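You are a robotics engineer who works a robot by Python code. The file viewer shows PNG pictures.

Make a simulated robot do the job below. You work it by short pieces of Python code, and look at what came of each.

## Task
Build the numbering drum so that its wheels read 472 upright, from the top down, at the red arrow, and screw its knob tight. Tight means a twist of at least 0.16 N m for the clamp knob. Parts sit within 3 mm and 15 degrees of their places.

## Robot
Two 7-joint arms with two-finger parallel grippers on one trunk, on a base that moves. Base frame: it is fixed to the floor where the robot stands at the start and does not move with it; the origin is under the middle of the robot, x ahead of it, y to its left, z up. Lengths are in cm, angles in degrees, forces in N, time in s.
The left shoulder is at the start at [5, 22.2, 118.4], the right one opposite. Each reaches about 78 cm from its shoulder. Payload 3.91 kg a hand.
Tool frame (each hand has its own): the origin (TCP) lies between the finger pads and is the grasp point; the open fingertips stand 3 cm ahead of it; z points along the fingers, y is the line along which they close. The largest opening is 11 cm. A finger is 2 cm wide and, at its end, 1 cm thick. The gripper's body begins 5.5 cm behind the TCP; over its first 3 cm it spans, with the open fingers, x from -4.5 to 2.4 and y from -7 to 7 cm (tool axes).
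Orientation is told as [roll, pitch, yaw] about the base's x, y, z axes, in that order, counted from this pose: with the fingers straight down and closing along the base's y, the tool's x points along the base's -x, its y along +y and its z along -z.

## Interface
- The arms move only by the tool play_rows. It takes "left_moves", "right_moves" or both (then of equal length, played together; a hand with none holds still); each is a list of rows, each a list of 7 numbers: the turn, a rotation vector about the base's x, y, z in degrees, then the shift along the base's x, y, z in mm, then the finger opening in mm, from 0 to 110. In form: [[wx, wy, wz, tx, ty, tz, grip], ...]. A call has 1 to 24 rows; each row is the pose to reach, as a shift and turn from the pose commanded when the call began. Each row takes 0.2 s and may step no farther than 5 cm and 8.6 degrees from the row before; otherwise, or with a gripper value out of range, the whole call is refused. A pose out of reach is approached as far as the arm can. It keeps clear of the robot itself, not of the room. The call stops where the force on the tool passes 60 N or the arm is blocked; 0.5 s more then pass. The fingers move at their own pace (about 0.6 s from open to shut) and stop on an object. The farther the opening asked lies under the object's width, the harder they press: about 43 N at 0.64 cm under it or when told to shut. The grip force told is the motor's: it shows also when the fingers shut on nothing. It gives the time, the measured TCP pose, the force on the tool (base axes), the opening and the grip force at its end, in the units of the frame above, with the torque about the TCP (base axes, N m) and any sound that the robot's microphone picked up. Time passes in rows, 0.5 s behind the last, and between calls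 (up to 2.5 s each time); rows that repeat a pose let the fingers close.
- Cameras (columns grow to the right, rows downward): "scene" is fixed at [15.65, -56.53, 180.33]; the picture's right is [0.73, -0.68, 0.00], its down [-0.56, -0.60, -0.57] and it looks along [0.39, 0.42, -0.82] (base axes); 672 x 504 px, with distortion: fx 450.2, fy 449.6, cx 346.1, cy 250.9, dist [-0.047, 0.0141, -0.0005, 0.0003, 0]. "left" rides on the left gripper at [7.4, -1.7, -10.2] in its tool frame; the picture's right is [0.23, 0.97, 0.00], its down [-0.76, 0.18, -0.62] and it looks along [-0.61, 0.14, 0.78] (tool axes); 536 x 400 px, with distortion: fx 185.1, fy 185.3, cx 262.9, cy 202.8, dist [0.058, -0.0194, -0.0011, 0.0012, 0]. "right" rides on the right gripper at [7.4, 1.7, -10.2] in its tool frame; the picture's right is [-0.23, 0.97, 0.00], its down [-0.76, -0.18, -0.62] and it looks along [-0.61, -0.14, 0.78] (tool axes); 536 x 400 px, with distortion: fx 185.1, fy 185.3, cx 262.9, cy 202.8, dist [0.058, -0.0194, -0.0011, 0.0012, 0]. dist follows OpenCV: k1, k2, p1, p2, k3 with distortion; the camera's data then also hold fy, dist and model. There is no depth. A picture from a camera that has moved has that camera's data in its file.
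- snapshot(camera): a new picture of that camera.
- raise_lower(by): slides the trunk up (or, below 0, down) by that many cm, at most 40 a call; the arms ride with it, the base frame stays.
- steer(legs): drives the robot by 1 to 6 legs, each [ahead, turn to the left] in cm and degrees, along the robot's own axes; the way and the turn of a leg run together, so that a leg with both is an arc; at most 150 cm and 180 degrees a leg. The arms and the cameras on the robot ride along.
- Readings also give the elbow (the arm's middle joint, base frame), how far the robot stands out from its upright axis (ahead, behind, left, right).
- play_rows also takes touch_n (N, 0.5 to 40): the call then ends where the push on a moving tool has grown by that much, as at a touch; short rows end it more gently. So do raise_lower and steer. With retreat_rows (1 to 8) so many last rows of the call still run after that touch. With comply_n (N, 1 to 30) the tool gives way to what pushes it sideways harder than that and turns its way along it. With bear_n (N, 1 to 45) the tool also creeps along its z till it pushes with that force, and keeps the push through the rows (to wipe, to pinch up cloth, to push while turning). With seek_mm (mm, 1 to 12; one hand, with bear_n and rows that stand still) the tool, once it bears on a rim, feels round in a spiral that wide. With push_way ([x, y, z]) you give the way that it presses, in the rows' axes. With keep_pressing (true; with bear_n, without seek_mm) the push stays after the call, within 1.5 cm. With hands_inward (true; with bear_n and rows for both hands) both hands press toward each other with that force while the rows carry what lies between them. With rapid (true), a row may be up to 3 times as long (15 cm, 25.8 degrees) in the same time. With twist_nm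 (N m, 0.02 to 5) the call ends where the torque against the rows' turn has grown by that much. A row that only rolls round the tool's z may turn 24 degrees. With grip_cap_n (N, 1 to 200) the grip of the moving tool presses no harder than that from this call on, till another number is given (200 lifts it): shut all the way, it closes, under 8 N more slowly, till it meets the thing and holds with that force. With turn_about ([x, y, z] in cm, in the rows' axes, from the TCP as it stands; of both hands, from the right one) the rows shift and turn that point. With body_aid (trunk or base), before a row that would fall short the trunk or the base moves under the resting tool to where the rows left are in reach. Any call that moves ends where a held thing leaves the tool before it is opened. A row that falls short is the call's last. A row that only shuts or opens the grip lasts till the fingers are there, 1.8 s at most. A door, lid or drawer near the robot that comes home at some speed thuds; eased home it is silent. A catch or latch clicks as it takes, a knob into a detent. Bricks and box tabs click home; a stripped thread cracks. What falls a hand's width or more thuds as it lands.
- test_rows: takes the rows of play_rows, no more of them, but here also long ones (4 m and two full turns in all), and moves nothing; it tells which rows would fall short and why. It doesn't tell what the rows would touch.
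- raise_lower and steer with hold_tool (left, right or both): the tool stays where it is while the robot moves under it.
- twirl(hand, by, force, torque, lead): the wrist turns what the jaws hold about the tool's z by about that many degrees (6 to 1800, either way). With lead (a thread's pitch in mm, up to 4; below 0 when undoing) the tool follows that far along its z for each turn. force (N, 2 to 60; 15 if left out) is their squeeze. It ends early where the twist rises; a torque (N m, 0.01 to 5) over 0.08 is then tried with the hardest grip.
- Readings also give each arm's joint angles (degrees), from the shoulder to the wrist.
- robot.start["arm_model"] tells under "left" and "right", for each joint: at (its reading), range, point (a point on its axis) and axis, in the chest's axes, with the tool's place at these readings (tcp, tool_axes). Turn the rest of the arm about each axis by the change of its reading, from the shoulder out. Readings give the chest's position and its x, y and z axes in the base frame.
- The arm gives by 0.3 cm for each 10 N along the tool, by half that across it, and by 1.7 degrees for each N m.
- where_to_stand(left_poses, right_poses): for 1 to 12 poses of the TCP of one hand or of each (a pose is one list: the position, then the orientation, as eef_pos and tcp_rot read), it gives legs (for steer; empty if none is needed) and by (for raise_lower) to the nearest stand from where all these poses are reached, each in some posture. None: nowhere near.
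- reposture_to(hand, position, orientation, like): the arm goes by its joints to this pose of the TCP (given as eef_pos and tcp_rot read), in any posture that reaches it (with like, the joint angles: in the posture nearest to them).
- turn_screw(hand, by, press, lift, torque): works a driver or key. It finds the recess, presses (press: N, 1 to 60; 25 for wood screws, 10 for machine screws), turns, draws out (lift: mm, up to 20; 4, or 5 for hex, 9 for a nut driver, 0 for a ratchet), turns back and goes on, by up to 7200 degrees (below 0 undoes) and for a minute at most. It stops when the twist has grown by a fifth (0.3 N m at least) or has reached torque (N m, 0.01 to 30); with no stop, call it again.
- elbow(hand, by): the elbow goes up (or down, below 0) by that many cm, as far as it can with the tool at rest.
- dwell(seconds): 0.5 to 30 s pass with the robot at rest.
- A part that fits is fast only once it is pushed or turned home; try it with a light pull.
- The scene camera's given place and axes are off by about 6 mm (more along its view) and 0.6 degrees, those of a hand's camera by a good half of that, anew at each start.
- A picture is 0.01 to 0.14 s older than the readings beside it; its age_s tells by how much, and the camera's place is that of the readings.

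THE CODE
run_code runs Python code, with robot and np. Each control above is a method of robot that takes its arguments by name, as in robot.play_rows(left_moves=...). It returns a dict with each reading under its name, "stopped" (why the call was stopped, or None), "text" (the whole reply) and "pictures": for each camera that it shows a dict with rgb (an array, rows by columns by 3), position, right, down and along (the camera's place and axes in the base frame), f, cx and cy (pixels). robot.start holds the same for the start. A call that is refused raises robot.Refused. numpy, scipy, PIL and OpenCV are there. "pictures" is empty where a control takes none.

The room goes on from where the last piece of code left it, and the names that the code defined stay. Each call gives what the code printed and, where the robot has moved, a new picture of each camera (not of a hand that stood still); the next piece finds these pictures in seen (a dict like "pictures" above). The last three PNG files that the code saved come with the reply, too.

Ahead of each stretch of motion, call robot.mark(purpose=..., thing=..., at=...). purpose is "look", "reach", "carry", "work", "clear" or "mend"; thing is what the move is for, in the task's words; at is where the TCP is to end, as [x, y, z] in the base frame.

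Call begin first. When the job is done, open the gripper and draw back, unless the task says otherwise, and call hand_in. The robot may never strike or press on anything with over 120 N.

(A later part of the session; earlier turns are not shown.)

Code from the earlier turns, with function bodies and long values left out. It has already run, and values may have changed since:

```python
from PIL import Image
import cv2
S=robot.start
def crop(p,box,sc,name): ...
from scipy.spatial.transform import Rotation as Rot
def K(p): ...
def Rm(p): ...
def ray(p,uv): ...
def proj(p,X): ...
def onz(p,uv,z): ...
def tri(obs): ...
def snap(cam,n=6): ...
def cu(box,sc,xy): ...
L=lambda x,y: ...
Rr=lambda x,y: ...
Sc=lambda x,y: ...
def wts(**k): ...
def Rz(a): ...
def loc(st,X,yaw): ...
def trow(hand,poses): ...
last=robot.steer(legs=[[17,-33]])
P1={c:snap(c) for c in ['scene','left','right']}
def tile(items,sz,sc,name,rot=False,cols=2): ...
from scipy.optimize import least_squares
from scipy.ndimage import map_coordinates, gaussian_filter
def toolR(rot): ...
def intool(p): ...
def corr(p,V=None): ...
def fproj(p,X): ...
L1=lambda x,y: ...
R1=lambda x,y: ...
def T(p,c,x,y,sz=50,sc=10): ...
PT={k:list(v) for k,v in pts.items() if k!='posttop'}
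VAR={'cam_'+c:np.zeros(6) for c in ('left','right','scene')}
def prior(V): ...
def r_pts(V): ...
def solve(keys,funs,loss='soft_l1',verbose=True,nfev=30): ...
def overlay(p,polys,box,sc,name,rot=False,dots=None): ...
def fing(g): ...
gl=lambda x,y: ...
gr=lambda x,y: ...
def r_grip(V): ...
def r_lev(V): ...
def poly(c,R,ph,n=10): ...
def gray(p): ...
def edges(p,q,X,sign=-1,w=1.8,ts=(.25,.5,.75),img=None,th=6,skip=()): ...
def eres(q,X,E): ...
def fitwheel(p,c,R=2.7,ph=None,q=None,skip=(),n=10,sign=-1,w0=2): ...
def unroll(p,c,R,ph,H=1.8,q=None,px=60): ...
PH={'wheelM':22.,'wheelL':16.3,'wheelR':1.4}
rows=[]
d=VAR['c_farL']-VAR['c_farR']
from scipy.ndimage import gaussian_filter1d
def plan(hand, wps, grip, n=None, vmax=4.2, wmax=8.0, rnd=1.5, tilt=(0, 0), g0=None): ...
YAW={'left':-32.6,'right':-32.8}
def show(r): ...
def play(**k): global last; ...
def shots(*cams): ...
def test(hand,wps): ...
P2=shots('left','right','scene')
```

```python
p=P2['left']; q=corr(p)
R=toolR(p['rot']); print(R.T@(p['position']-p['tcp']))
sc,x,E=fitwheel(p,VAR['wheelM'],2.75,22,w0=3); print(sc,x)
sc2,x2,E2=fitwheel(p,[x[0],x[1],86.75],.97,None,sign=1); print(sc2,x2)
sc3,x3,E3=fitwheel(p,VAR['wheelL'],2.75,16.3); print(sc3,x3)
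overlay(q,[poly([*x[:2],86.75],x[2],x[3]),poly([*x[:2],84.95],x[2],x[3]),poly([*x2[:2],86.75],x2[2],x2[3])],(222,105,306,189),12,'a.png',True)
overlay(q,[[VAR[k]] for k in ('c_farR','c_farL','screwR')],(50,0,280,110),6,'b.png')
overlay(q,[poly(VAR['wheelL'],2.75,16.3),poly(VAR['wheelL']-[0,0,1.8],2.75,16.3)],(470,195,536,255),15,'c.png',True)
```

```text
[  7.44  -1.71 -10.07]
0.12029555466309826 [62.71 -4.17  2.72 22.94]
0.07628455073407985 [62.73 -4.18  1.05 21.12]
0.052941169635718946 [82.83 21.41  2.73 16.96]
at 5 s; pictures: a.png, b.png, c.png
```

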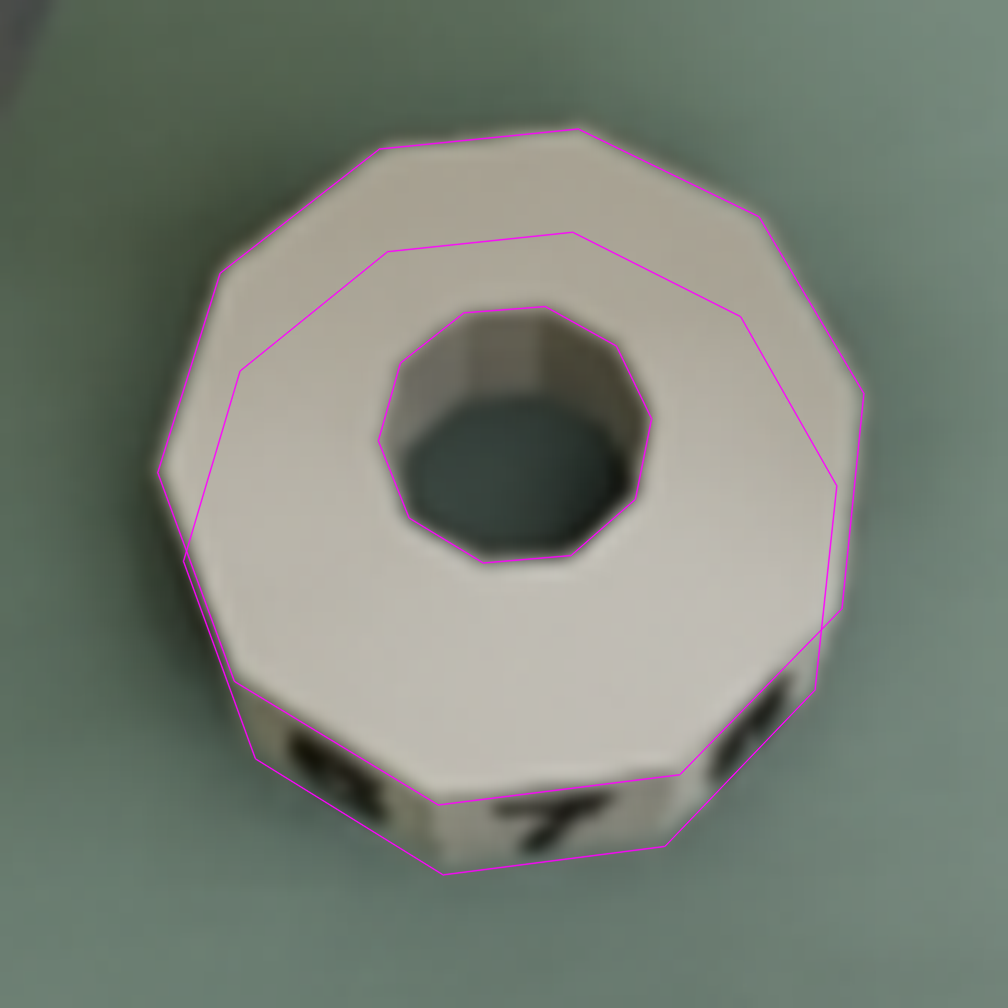

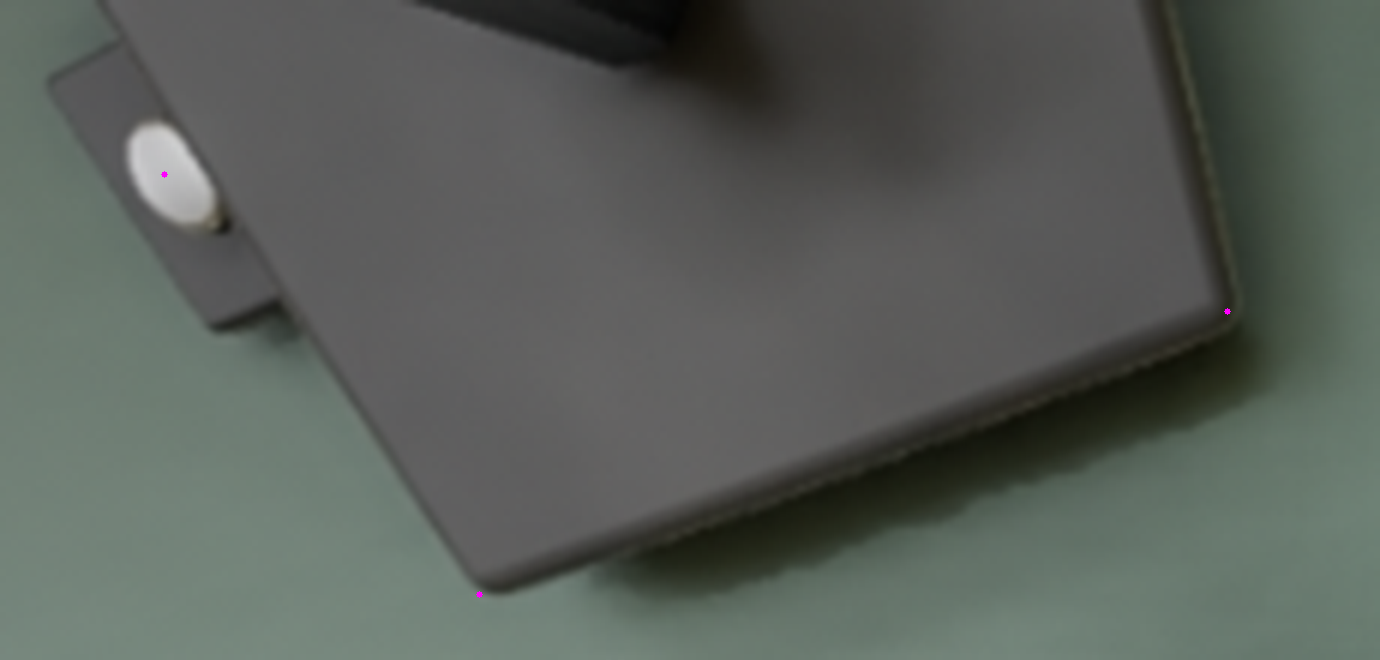

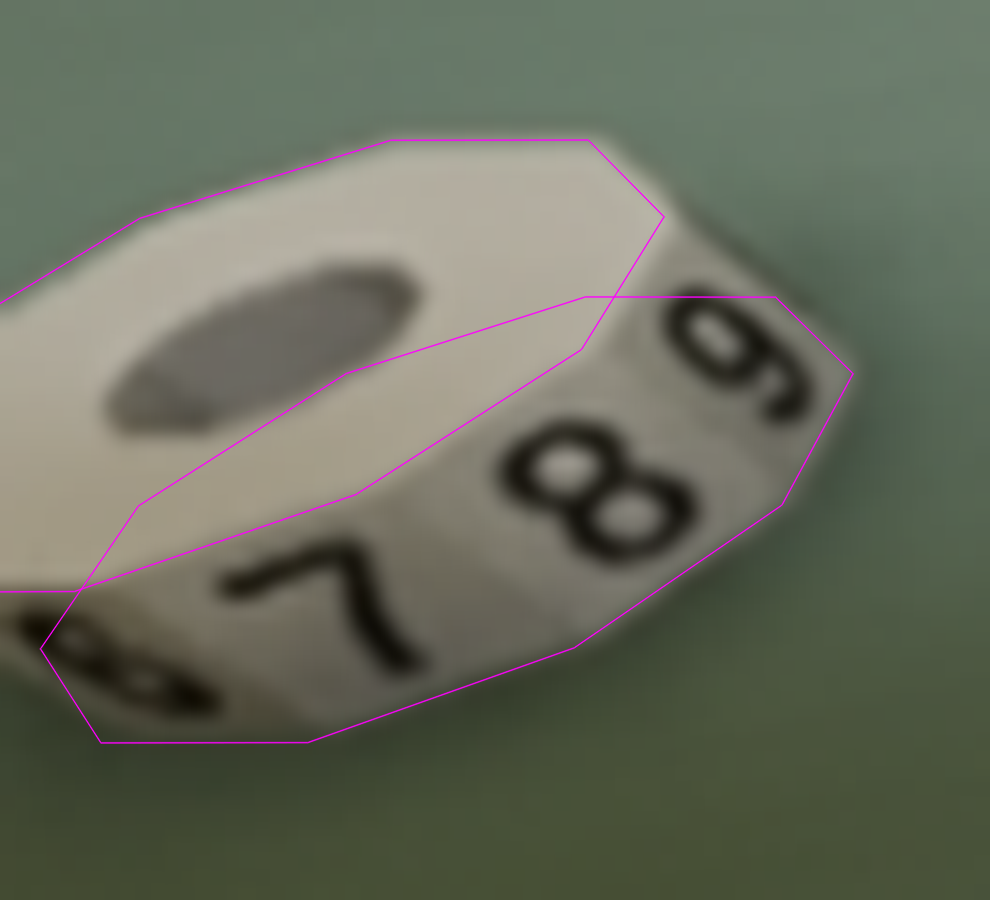

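```python
rows=plan('left',[[62.70,-4.19,88.27,-31.1]],66,n=5,g0=75)
rows+= [rows[-1][:6]+[66],rows[-1][:6]+[0]]
play(left_moves=rows,grip_cap_n=25)
P3=shots('left','right')
p=P3['left']; q=corr(p)
sc,x,E=fitwheel(p,[62.7,-4.19,86.75],2.73,22.9,w0=3); print(sc,x)
sc2,x2,E2=fitwheel(p,[x[0],x[1],86.75],1.05,22.9,sign=1); print(sc2,x2)
overlay(q,[poly([*x[:2],86.75],x[2],x[3]),poly([*x[:2],84.95],x[2],x[3]),poly([*x2[:2],86.75],x2[2],x2[3])],(195,120,335,260),8,'a.png',True)
crop(P3['right'],(436,40,536,160),8,'b.png')
```

```text
stopped None t 6.9
left [62.6, -4.09, 88.17] [0.3, 0.0, -31.1] F [-0.5, -0.3, -0.2] M [0.01, 0.0, -0.03] gap 5.16 23.9 J [99.6, 56.1, -124.7, 112.7, -95.8, 63.6, -121.8]
right [31.73, -35.1, 117.47] [0.0, 0.0, -32.9] F [-0.9, 0.5, -0.9] M [0.0, 0.01, 0.04] gap 11.01 0.1 J [100.4, 46.0, -60.5, 124.1, -61.0, 115.2, -93.4]
{'left_mean force': [-0.09, -0.02, -0.03], 'right_mean force': [0.07, 0.01, 0.02], "left joints allow a turn about the tool's z of": [50.0, -290.0]}
0.3164101025630568 [62.65 -4.21  2.71 23.54]
0.07555991123455127 [62.67 -4.2   1.05 22.68]
at 7 s; pictures: scene, left, a.png, b.png
```

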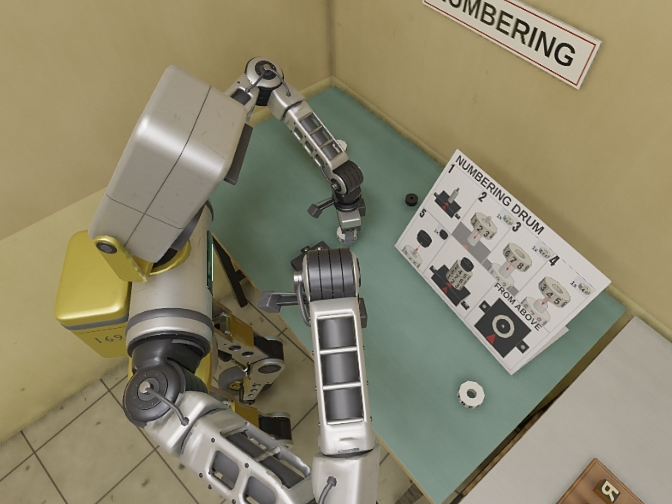

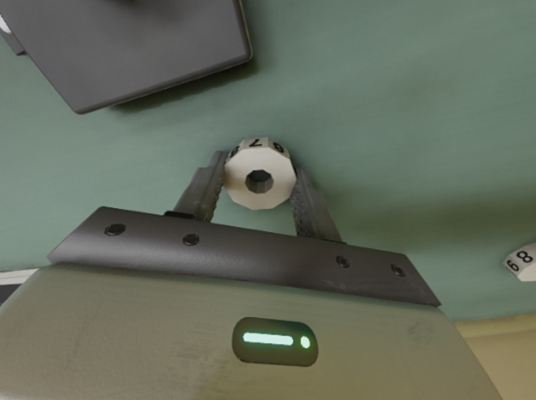

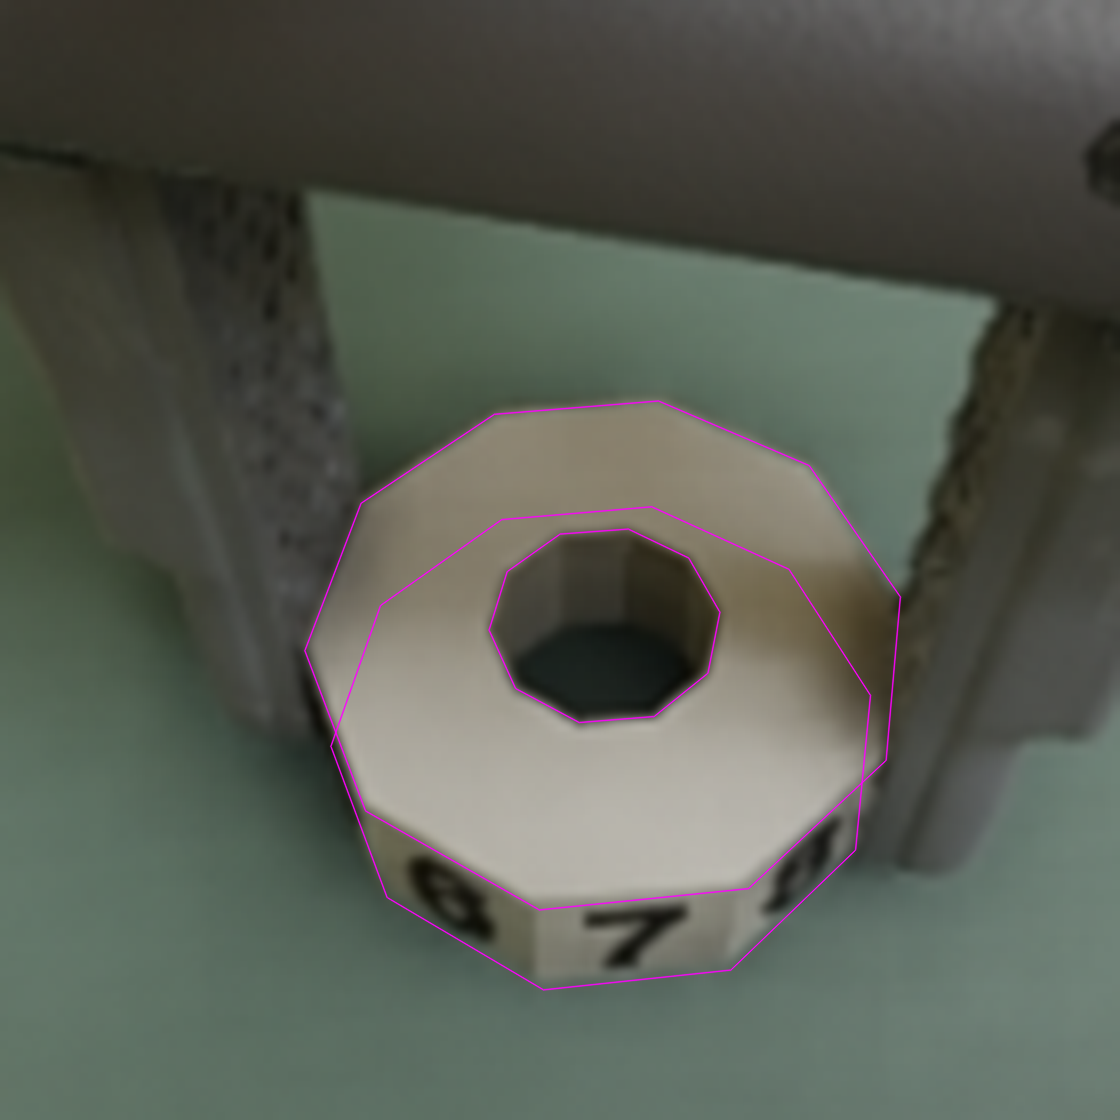

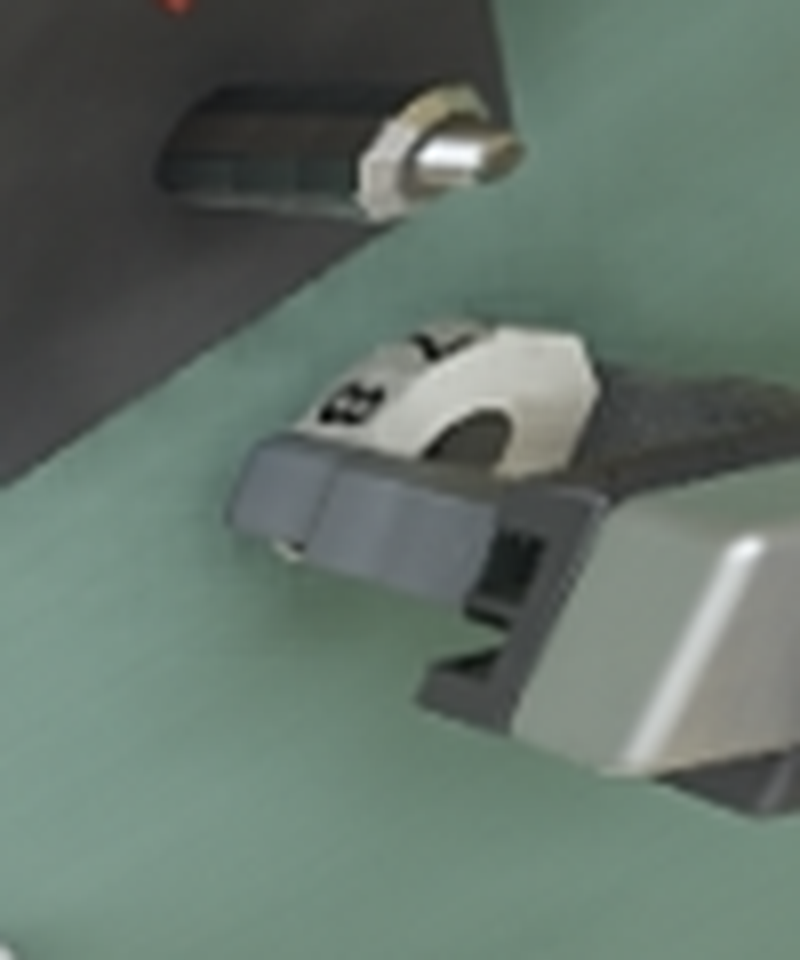

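```python
import inspect
def plan(hand,wps,grip,n=None,vmax=4.2,wmax=8.0,rnd=1.5,tilt=(0,0),g0=None,ramp=(1/3,2/3)):
    p0=np.array(last[hand+'_eef_pos']); r0=np.array(last[hand+'_tcp_rot'])
    y0=r0[2]+360*round((YAW[hand]-r0[2])/360)
    W=np.array([[*p0,y0]]+[list(w) for w in wps],float)
    seg=np.maximum(np.linalg.norm(np.diff(W[:,:3],axis=0),axis=1)/vmax,np.abs(np.diff(W[:,3]))/wmax)+1e-6
    s=np.r_[0,np.cumsum(seg)]; ss=np.linspace(0,s[-1],600)
    D=np.stack([np.interp(ss,s,W[:,i]) for i in range(4)],1)
    if len(wps)>1 and rnd:
        E=np.vstack([2*D[0]-D[:0:-1],D,2*D[-1]-D[-2::-1]]); D=gaussian_filter1d(E,rnd/vmax/s[-1]*600,axis=0)[599:1199]
    if n is None: n=int(np.ceil(s[-1]+2))
    v=np.ones(n)
    if n>=4: v[[0,-1]]=ramp[0]; v[[1,-2]]=ramp[1]
    u=np.cumsum(v)/v.sum(); rows=[]
    R0=Rot.from_euler('xyz',r0,degrees=True)
    for a in u:
        q=[np.interp(a*s[-1],ss,D[:,i]) for i in range(4)]
        Rt=Rot.from_euler('xyz',[r0[0]*(1-a)+tilt[0]*a,r0[1]*(1-a)+tilt[1]*a,q[3]],degrees=True)
        w=(Rt*R0.inv()).as_rotvec(degrees=True); dy=q[3]-y0
        if abs(dy)>170 and w[2]*dy<0: w=w*(1-360/np.linalg.norm(w))
        g=grip if g0 is None else g0+(grip-g0)*min(1,a*1.5)
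        rows.append([*map(float,w),*map(float,(np.array(q[:3])-p0)*10),float(g)])
    return rows
def inhand(p,z,ph,c=None):
    q=corr(p); c=p['tcp'][:2] if c is None else c
    sc2,x2,E2=fitwheel(p,[c[0],c[1],z],1.05,ph,sign=1,w0=3.5)
    o=toolR(p['rot']).T@(np.array([*x2[:2],z])-p['tcp']); print('hole',round(sc2,2),x2,'in tool',o,'phase-yaw',round((x2[3]-p['rot'][2])%36,1)); return o
o=inhand(P3['left'],86.75,22.9)
POST=np.array([51.19,-6.96]); tg=POST-(toolR([0,0,158.7])@o)[:2]; print(tg)
rows=plan('left',[[62.3,-4.2,93,0],[58.5,-5.1,98.8,60],[*tg,99,140],[*tg,98.1,158.7]],0,n=24,rnd=5,ramp=(.45,.8))
print(np.array(rows)[::3])
robot.mark(purpose='carry',thing='wheel for the 2',at=[*map(float,tg),90.5])
play(left_moves=rows)
P4=shots('left','right','scene')
crop(P4['left'],(180,60,350,230),7,'a.png'); crop(P4['right'],(416,0,536,120),8,'b.png')
```

```text
hole 0.07 [62.67 -4.2   1.05 22.25] in tool [-0.12 -0.06  1.42] phase-yaw 17.3
[51.28 -7.06]
[[  -0.01    0.      3.8    -0.37   -0.13    5.89    0.  ]
 [  -0.04    0.01   27.42   -3.85   -1.23   41.26    0.  ]
 [  -0.09    0.01   52.72  -16.71   -4.35   69.18    0.  ]
 [  -0.13   -0.02   78.03  -32.82   -8.17   93.31    0.  ]
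 [  -0.18   -0.07  103.34  -52.17  -13.15  106.18    0.  ]
 [  -0.21   -0.14  128.64  -74.89  -19.31  107.24    0.  ]
 [  -0.23   -0.24  153.95  -97.62  -25.49  107.8     0.  ]
 [  -0.23   -0.38  179.26 -112.29  -29.48  103.85    0.  ]]
stopped None t 12.2
left [51.44, -7.1, 98.26] [0.0, 0.2, 158.9] F [0.7, 0.0, -0.2] M [-0.02, -0.02, -0.02] gap 5.14 23.8 J [113.7, 50.2, -118.8, 134.5, -86.2, 72.5, 91.8]
right [31.73, -35.1, 117.46] [0.0, 0.0, -32.8] F [-0.2, 1.1, -0.2] M [0.02, 0.02, 0.01] gap 11.01 0.0 J [100.4, 46.0, -60.4, 124.0, -61.0, 115.2, -93.4]
{"left joints allow a turn about the tool's z of": [260.0, -80.0]}
at 12 s; pictures: scene, left, a.png, b.png
```

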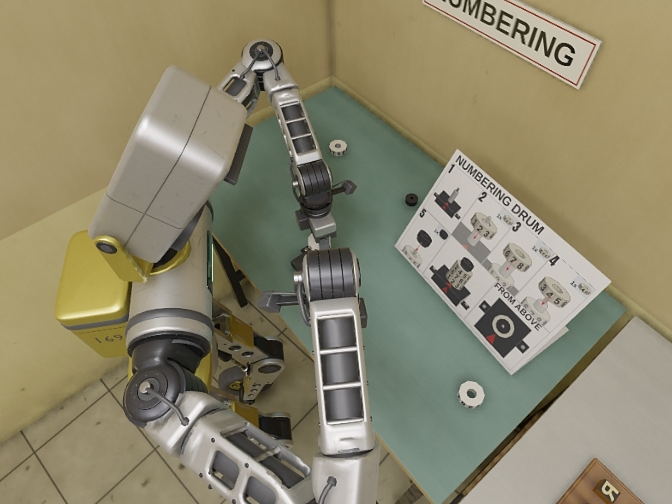

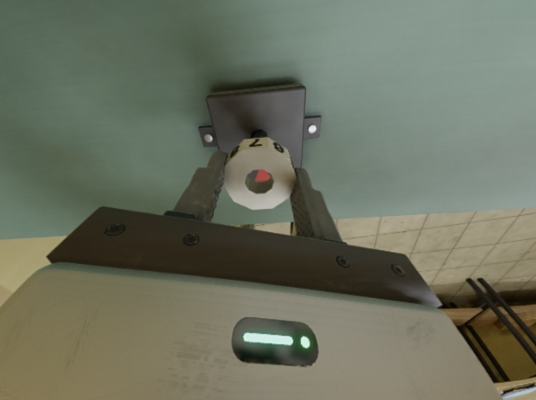

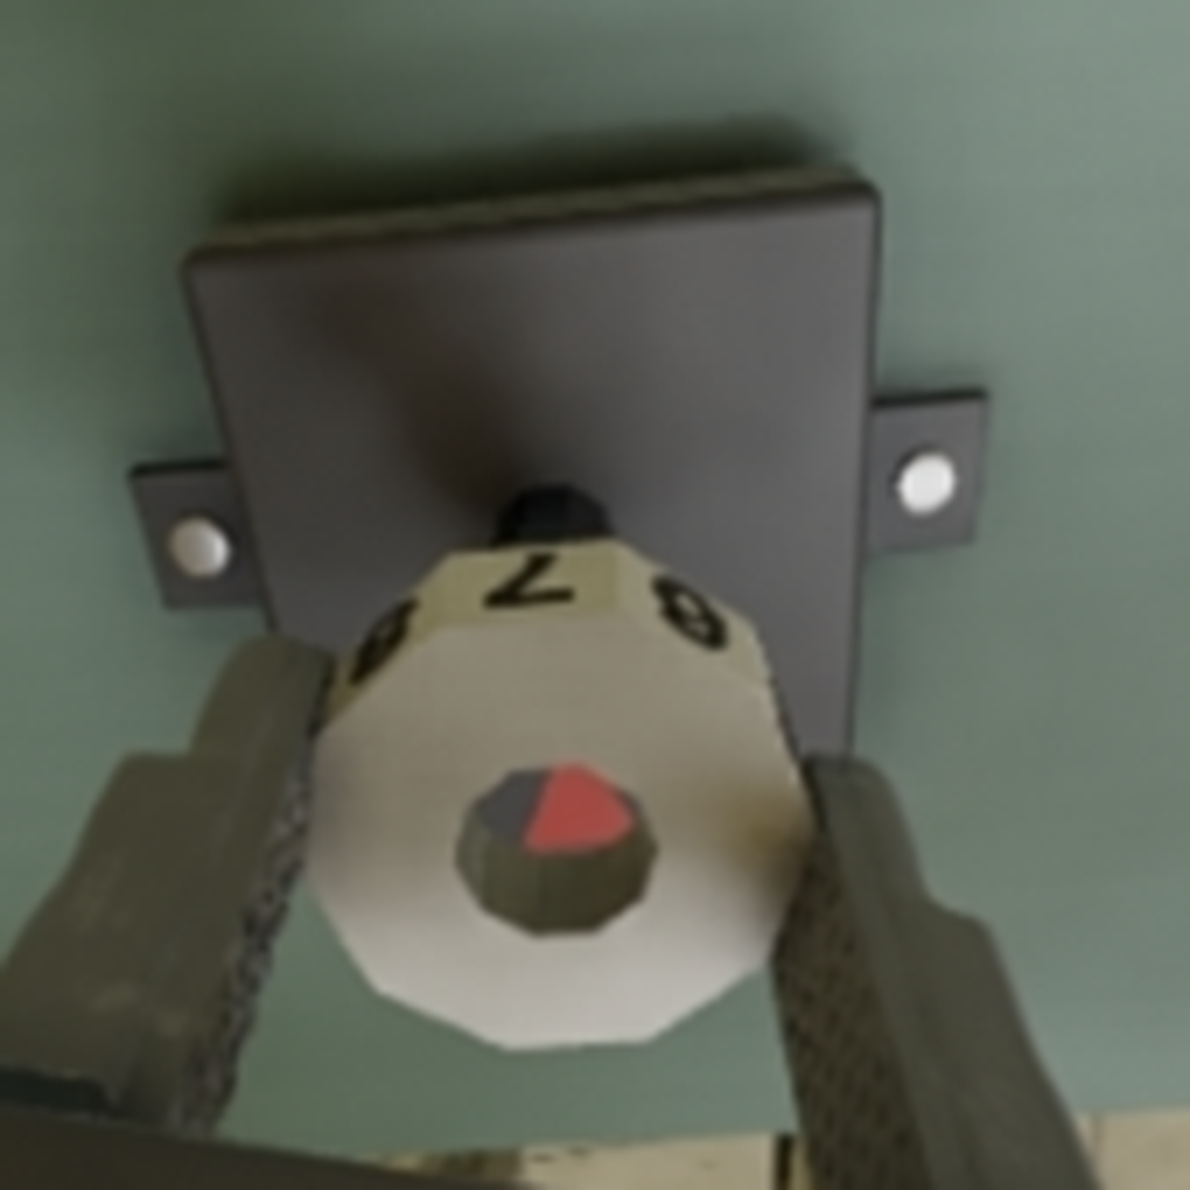

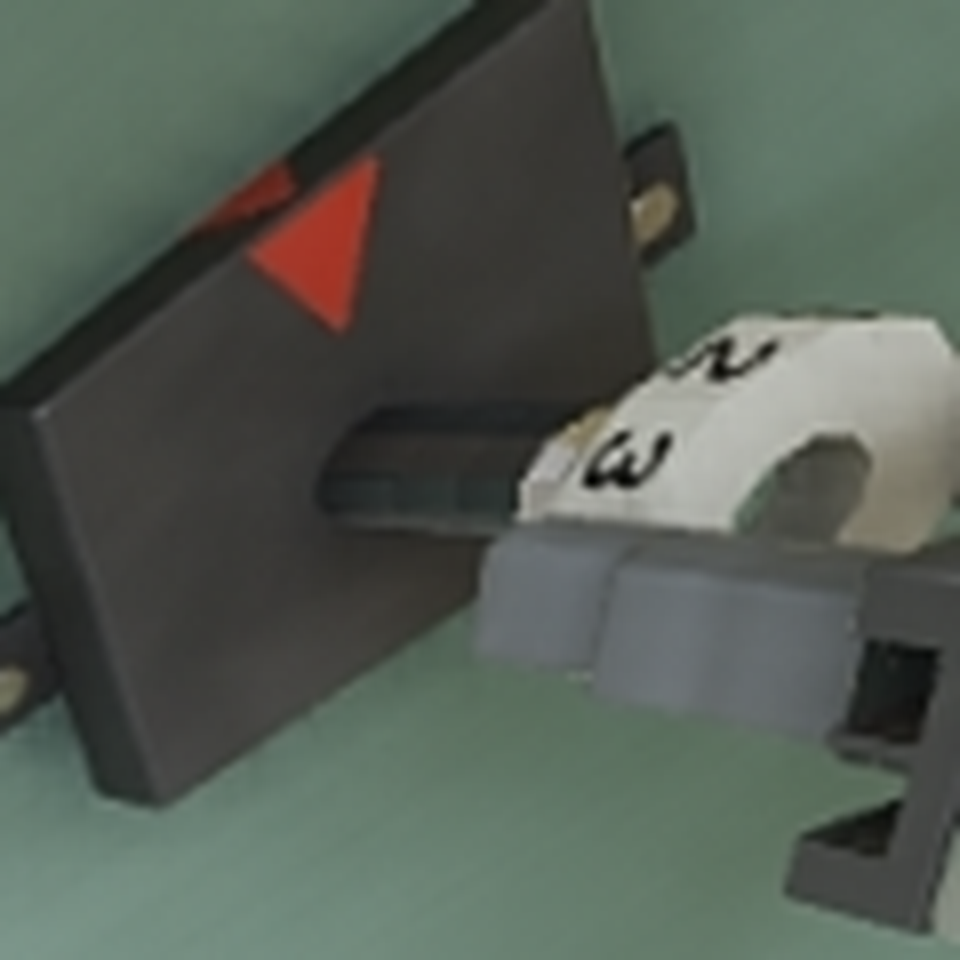

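```python
L4=lambda x,y:(P4['left'],cu((180,60),7,(x,y)))
q=corr(P4['left'])
print(onz(q,L4(199,546)[1],85.7),VAR['screwL'],onz(q,L4(926,483)[1],85.7),VAR['screwR'])
PT['screwL'].append(L4(199,546)); PT['screwR'].append(L4(926,483)); PT['screwR'].append((P2['left'],cu((50,0),6,(173,174))))
EO=[]
VAR['Rw']=np.array([2.72,1.05]); VAR['bias']=np.zeros(3); CI={'left':0,'right':1,'scene':2}
for k in PH: VAR['ph_'+k]=np.array([PH[k]])
def addwheel(p,k):
    sc,x,E=fitwheel(p,VAR[k],2.74,VAR['ph_'+k][0]); EO.append((p,lambda V,k=k:poly(V[k],V['Rw'][0],V['ph_'+k][0]),E,1))
for k in PH:
    for p,uv in PT[k]: addwheel(p,k)
addwheel(P2['left'],'wheelM'); addwheel(P2['left'],'wheelL')
def r_edge(V): return np.concatenate([(eres(corr(p,V),f(V),E)+s*V['bias'][CI[p['cam']]])/.5 for p,f,E,s in EO]+[V['bias']/.3,[(V['Rw'][1]-1.05)/.1],[(V['screwL'][2]-V['screwR'][2])/.02]])
solve(list(VAR),[prior,r_pts,r_grip,r_lev,r_edge],nfev=40)
print((VAR['screwL']+VAR['screwR'])/2)
c=(VAR['screwL']+VAR['screwR'])[:2]/2
def postm(c,R=.97,z0=87.2): return [poly([*c,z0],R,-3.3),poly([*c,92.0],R,-3.3),poly([*c,92.5],.6,-3.3),poly([*c,93.85],.3,0,20)]
overlay(corr(P4['left']),postm(c),(235,115,285,165),18,'a.png')
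overlay(corr(P1['left']),postm(c),(305,35,345,75),22,'b.png')
overlay(corr(P1['right']),postm(c),(448,40,508,80),18,'c.png')
```

```text
[51.54 -0.69 85.7 ] [51.57 -0.82 85.77] [ 50.79 -13.05  85.7 ] [ 50.85 -13.19  85.65]
rms [0.8, 0.59, 0.77, 0.23, 0.41]
cam_left [ 0.2   0.25 -0.28  0.35  0.28  0.2 ] +- [0.04 0.04 0.04 0.02 0.04 0.07]
cam_right [ 0.04  0.08  0.08  0.25  0.05 -0.51] +- [0.04 0.05 0.04 0.03 0.04 0.08]
cam_scene [ 0.3   0.43  0.28 -0.63  0.1  -1.48] +- [0.12 0.26 0.14 0.52 0.26 0.15]
wheelM [62.71 -4.17 86.75] +- [0.03 0.02 0.09]
arrowtip [48.48 -6.76 87.43] +- [0.05 0.04 0.1 ]
screwR [ 50.84 -13.1   85.73] +- [0.03 0.03 0.09]
screwL [51.57 -0.71 85.73] +- [0.03 0.04 0.09]
c_nearR [ 45.31 -11.47  87.17] +- [0.04 0.04 0.11]
c_farR [ 55.36 -12.05  87.17] +- [0.06 0.04 0.11]
c_farL [55.91 -2.26 87.17] +- [0.06 0.07 0.11]
arrowR [45.64 -7.76 87.43] +- [0.04 0.04 0.1 ]
arrowL [45.8  -5.42 87.43] +- [0.05 0.04 0.1 ]
studtop [51.14 -6.92 93.99] +- [0.07 0.08 0.16]
wheelR [ 53.06 -53.47  86.74] +- [0.04 0.05 0.09]
wheelL [82.96 21.72 86.76] +- [0.07 0.06 0.09]
knob [83.6  -8.03 87.14] +- [0.36 0.18 0.34]
fg [0.98 3.01 0.05] +- [0.02 0.05 0.03]
gs [ 2.34 -6.33  2.52  4.59] +- [0.06 0.08 0.03 0.06]
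Rw [2.74 1.05] +- [0.02 0.1 ]
bias [0.17 0.14 0.1 ] +- [0.09 0.08 0.08]
ph_wheelM [22.41] +- [1.19]
ph_wheelL [16.55] +- [2.64]
ph_wheelR [1.22] +- [2.27]
[51.2  -6.91 85.73]
at 12 s; pictures: a.png, b.png, c.png
```

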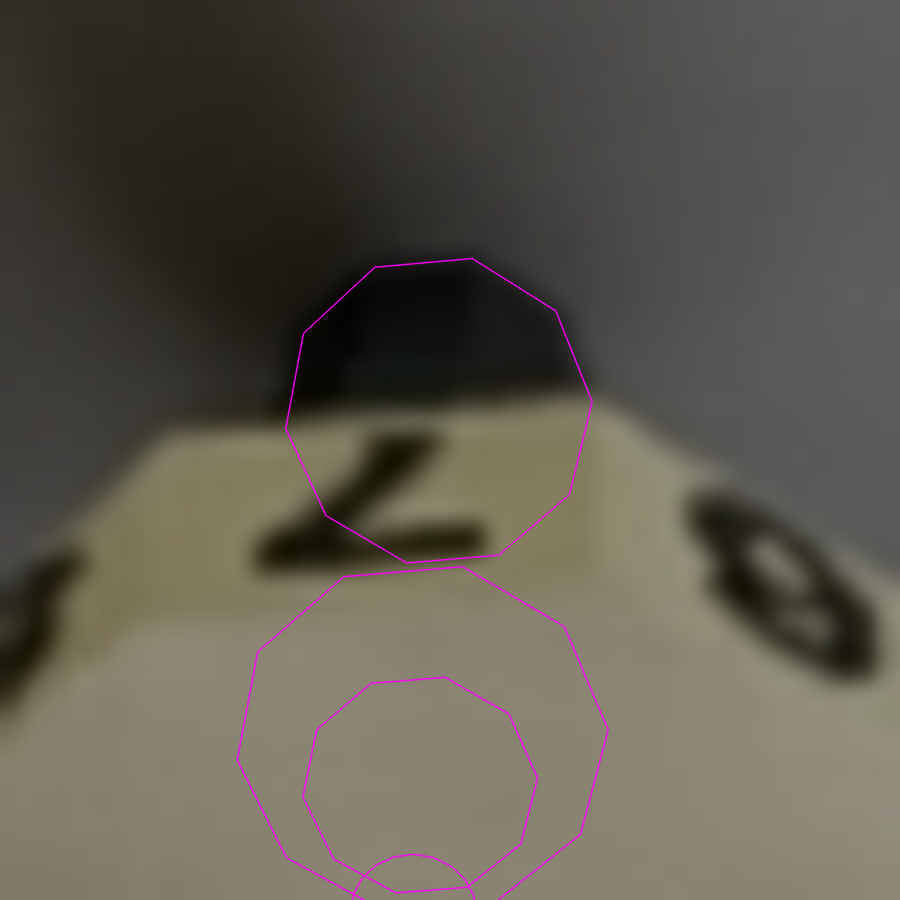

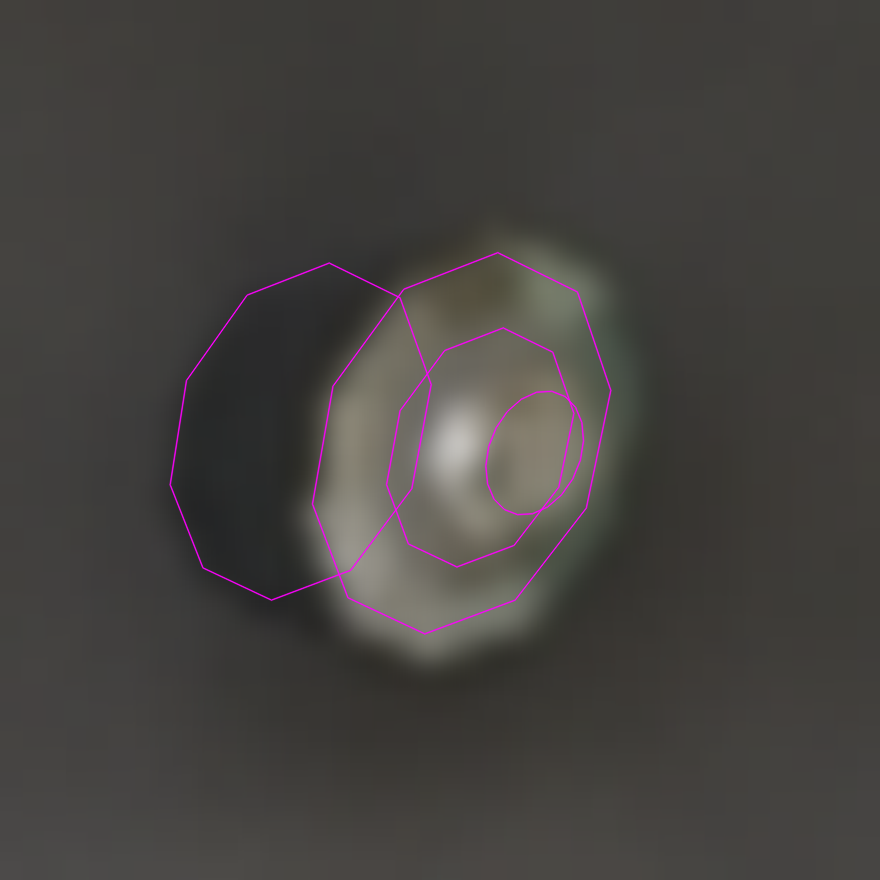

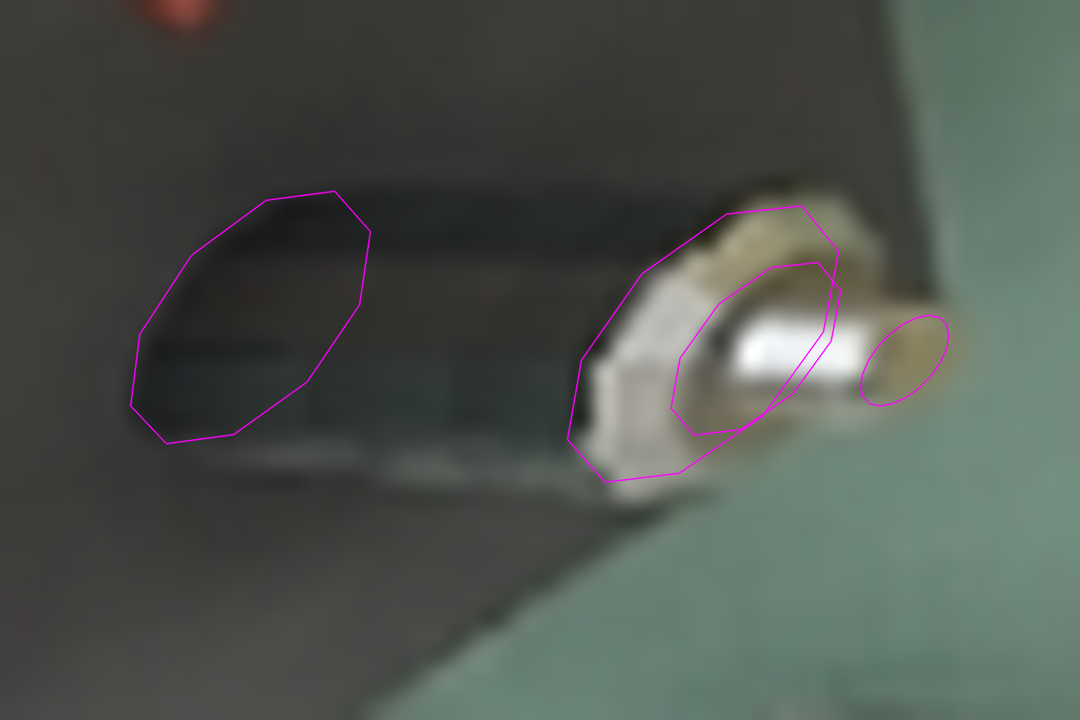

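```python
POST=np.array([51.20,-6.90])
p=P4['left']; o=inhand(p,p['tcp'][2]-1.42,-3.3)
tg=POST-(toolR([0,0,158.7])@o)[:2]; print(tg)
rows=plan('left',[[*tg,97.2,158.8],[*tg,90.45,158.8]],0,n=14,rnd=0)
play(left_moves=rows,touch_n=7)
P5=shots('left','right')
crop(P5['left'],(180,60,350,230),6,'a.png'); crop(P5['right'],(416,0,536,120),8,'b.png')
```

```text
hole 0.06 [51.39 -7.12  1.07 -3.43] in tool [-0.04  0.03  1.42] phase-yaw 17.7
[51.25 -6.89]
stopped stopped in row 14 (left hand): the force on the tool changed by as much as was asked; the commanded pose now lies on the row's line, as far along as the tool got t 16.2
left [51.18, -6.82, 90.67] [0.0, 0.2, 158.8] F [2.8, -1.4, 0.7] M [-0.03, -0.04, -0.03] gap 5.14 24.4 J [103.1, 47.3, -125.4, 132.0, -101.1, 65.1, 96.1]
right [31.74, -35.11, 117.45] [-0.1, -0.1, -33.0] F [0.7, 0.0, 0.1] M [-0.03, 0.02, 0.05] gap 11.01 0.1 J [100.5, 46.0, -60.4, 124.0, -60.9, 115.2, -93.4]
{"left joints allow a turn about the tool's z of": [270.0, -80.0], 'stopped in row 14 (left hand)': "the force on the tool changed by as much as was asked; the commanded pose now lies on the row's line, as far along as the tool got"}
at 16 s; pictures: scene, left, a.png, b.png
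```

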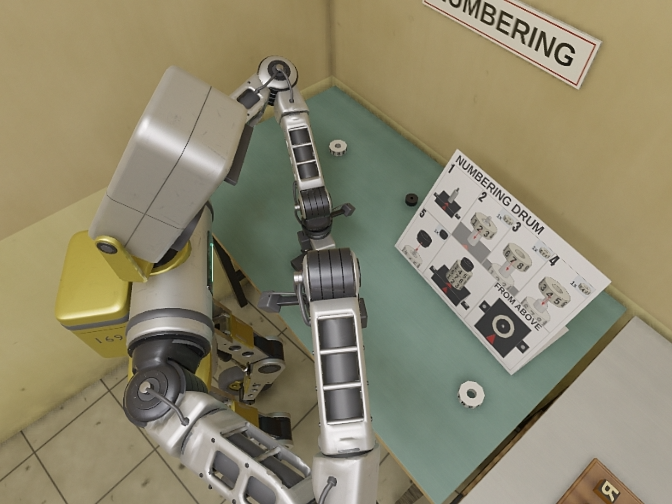

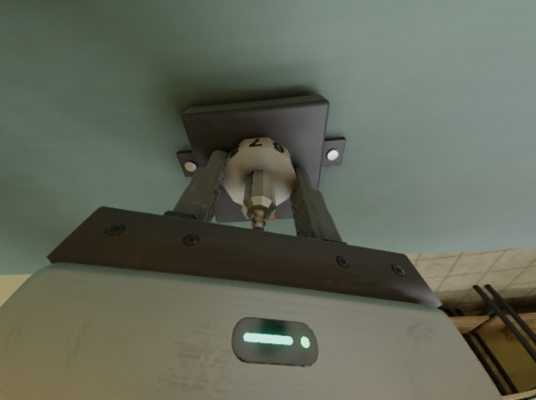

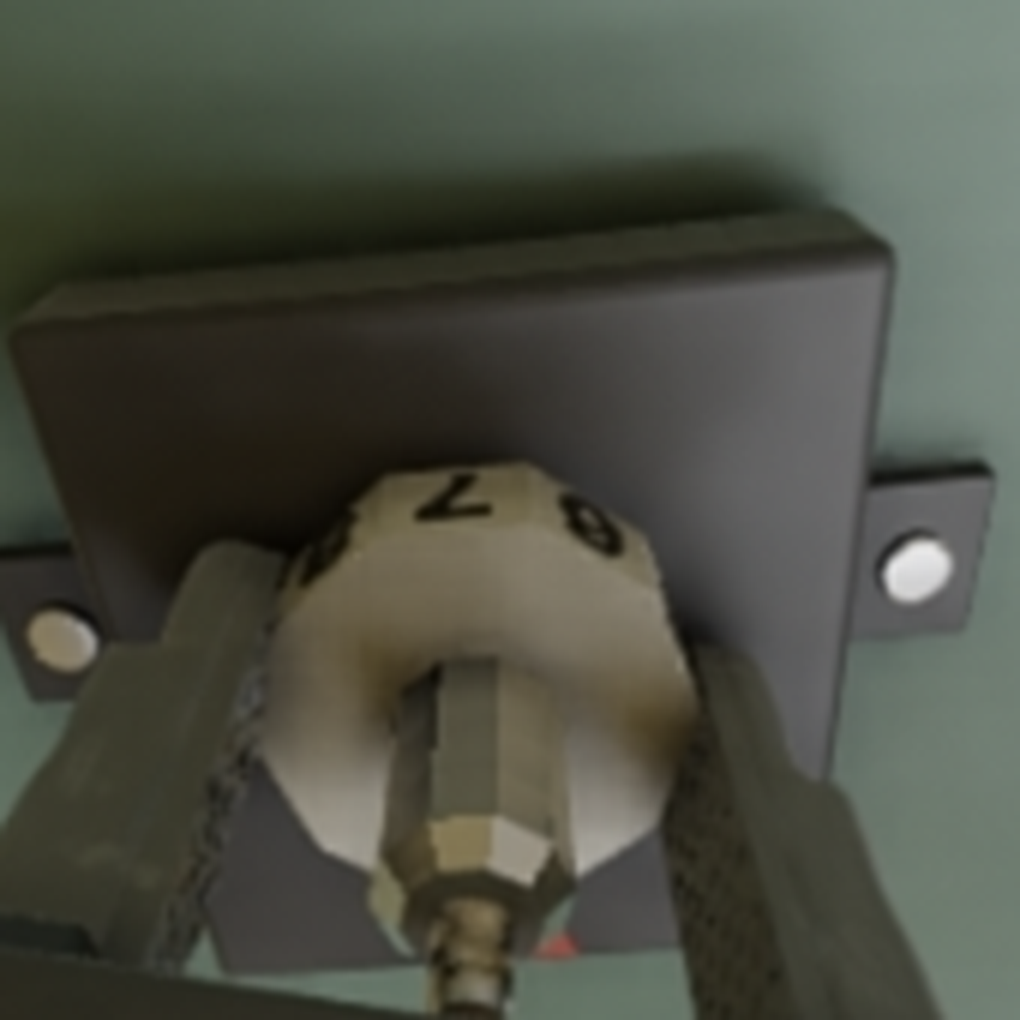

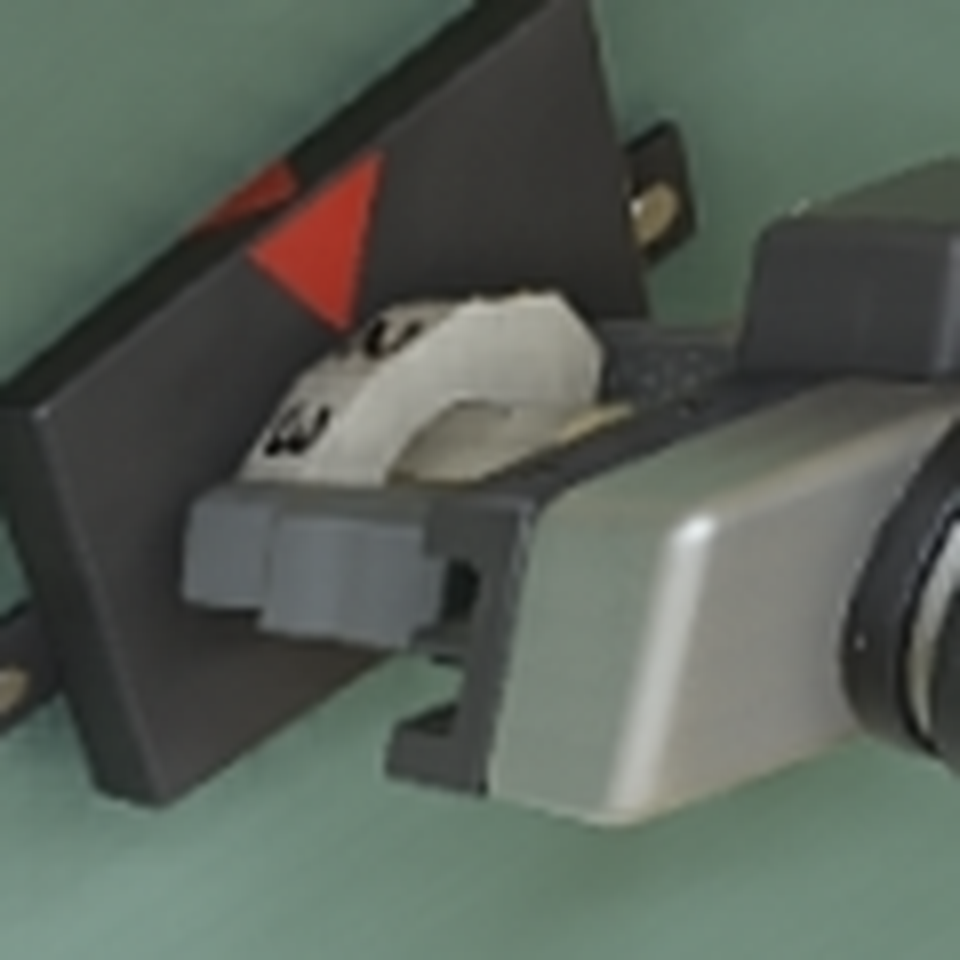

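```python
robot.mark(purpose='clear',thing='wheel for the 2',at=[51.2,-6.85,98.5])
rows=[[0,0,0,0,0,0,70]]+plan('left',[[51.2,-6.85,98.5,158.8]],70,n=5)
play(left_moves=rows)
P6=shots('left','right')
test('left',[[65,5,100,135],[82.9,21.65,93,106.6],[82.9,21.65,88.25,106.6]])
test('right',[[53.06,-53.47,93,-52.7],[53.06,-53.47,88.25,-52.7]])
crop(P6['left'],(180,60,350,230),6,'a.png'); crop(P6['right'],(416,0,536,120),8,'b.png')
```

```text
stopped None t 18.1
left [51.11, -6.74, 98.47] [-0.1, -0.4, 158.8] F [0.0, -0.4, -1.0] M [0.01, -0.02, -0.03] gap 7.01 0.1 J [114.2, 50.6, -118.6, 135.1, -85.4, 72.9, 91.6]
right [31.73, -35.1, 117.47] [0.0, 0.0, -32.8] F [-0.2, 0.2, -0.8] M [-0.02, 0.0, -0.06] gap 11.01 0.0 J [100.4, 46.0, -60.5, 124.0, -61.0, 115.2, -93.4]
{"left joints allow a turn about the tool's z of": [260.0, -80.0]}
every row is in reach
every row is in reach
at 18 s; pictures: scene, left, a.png, b.png
```

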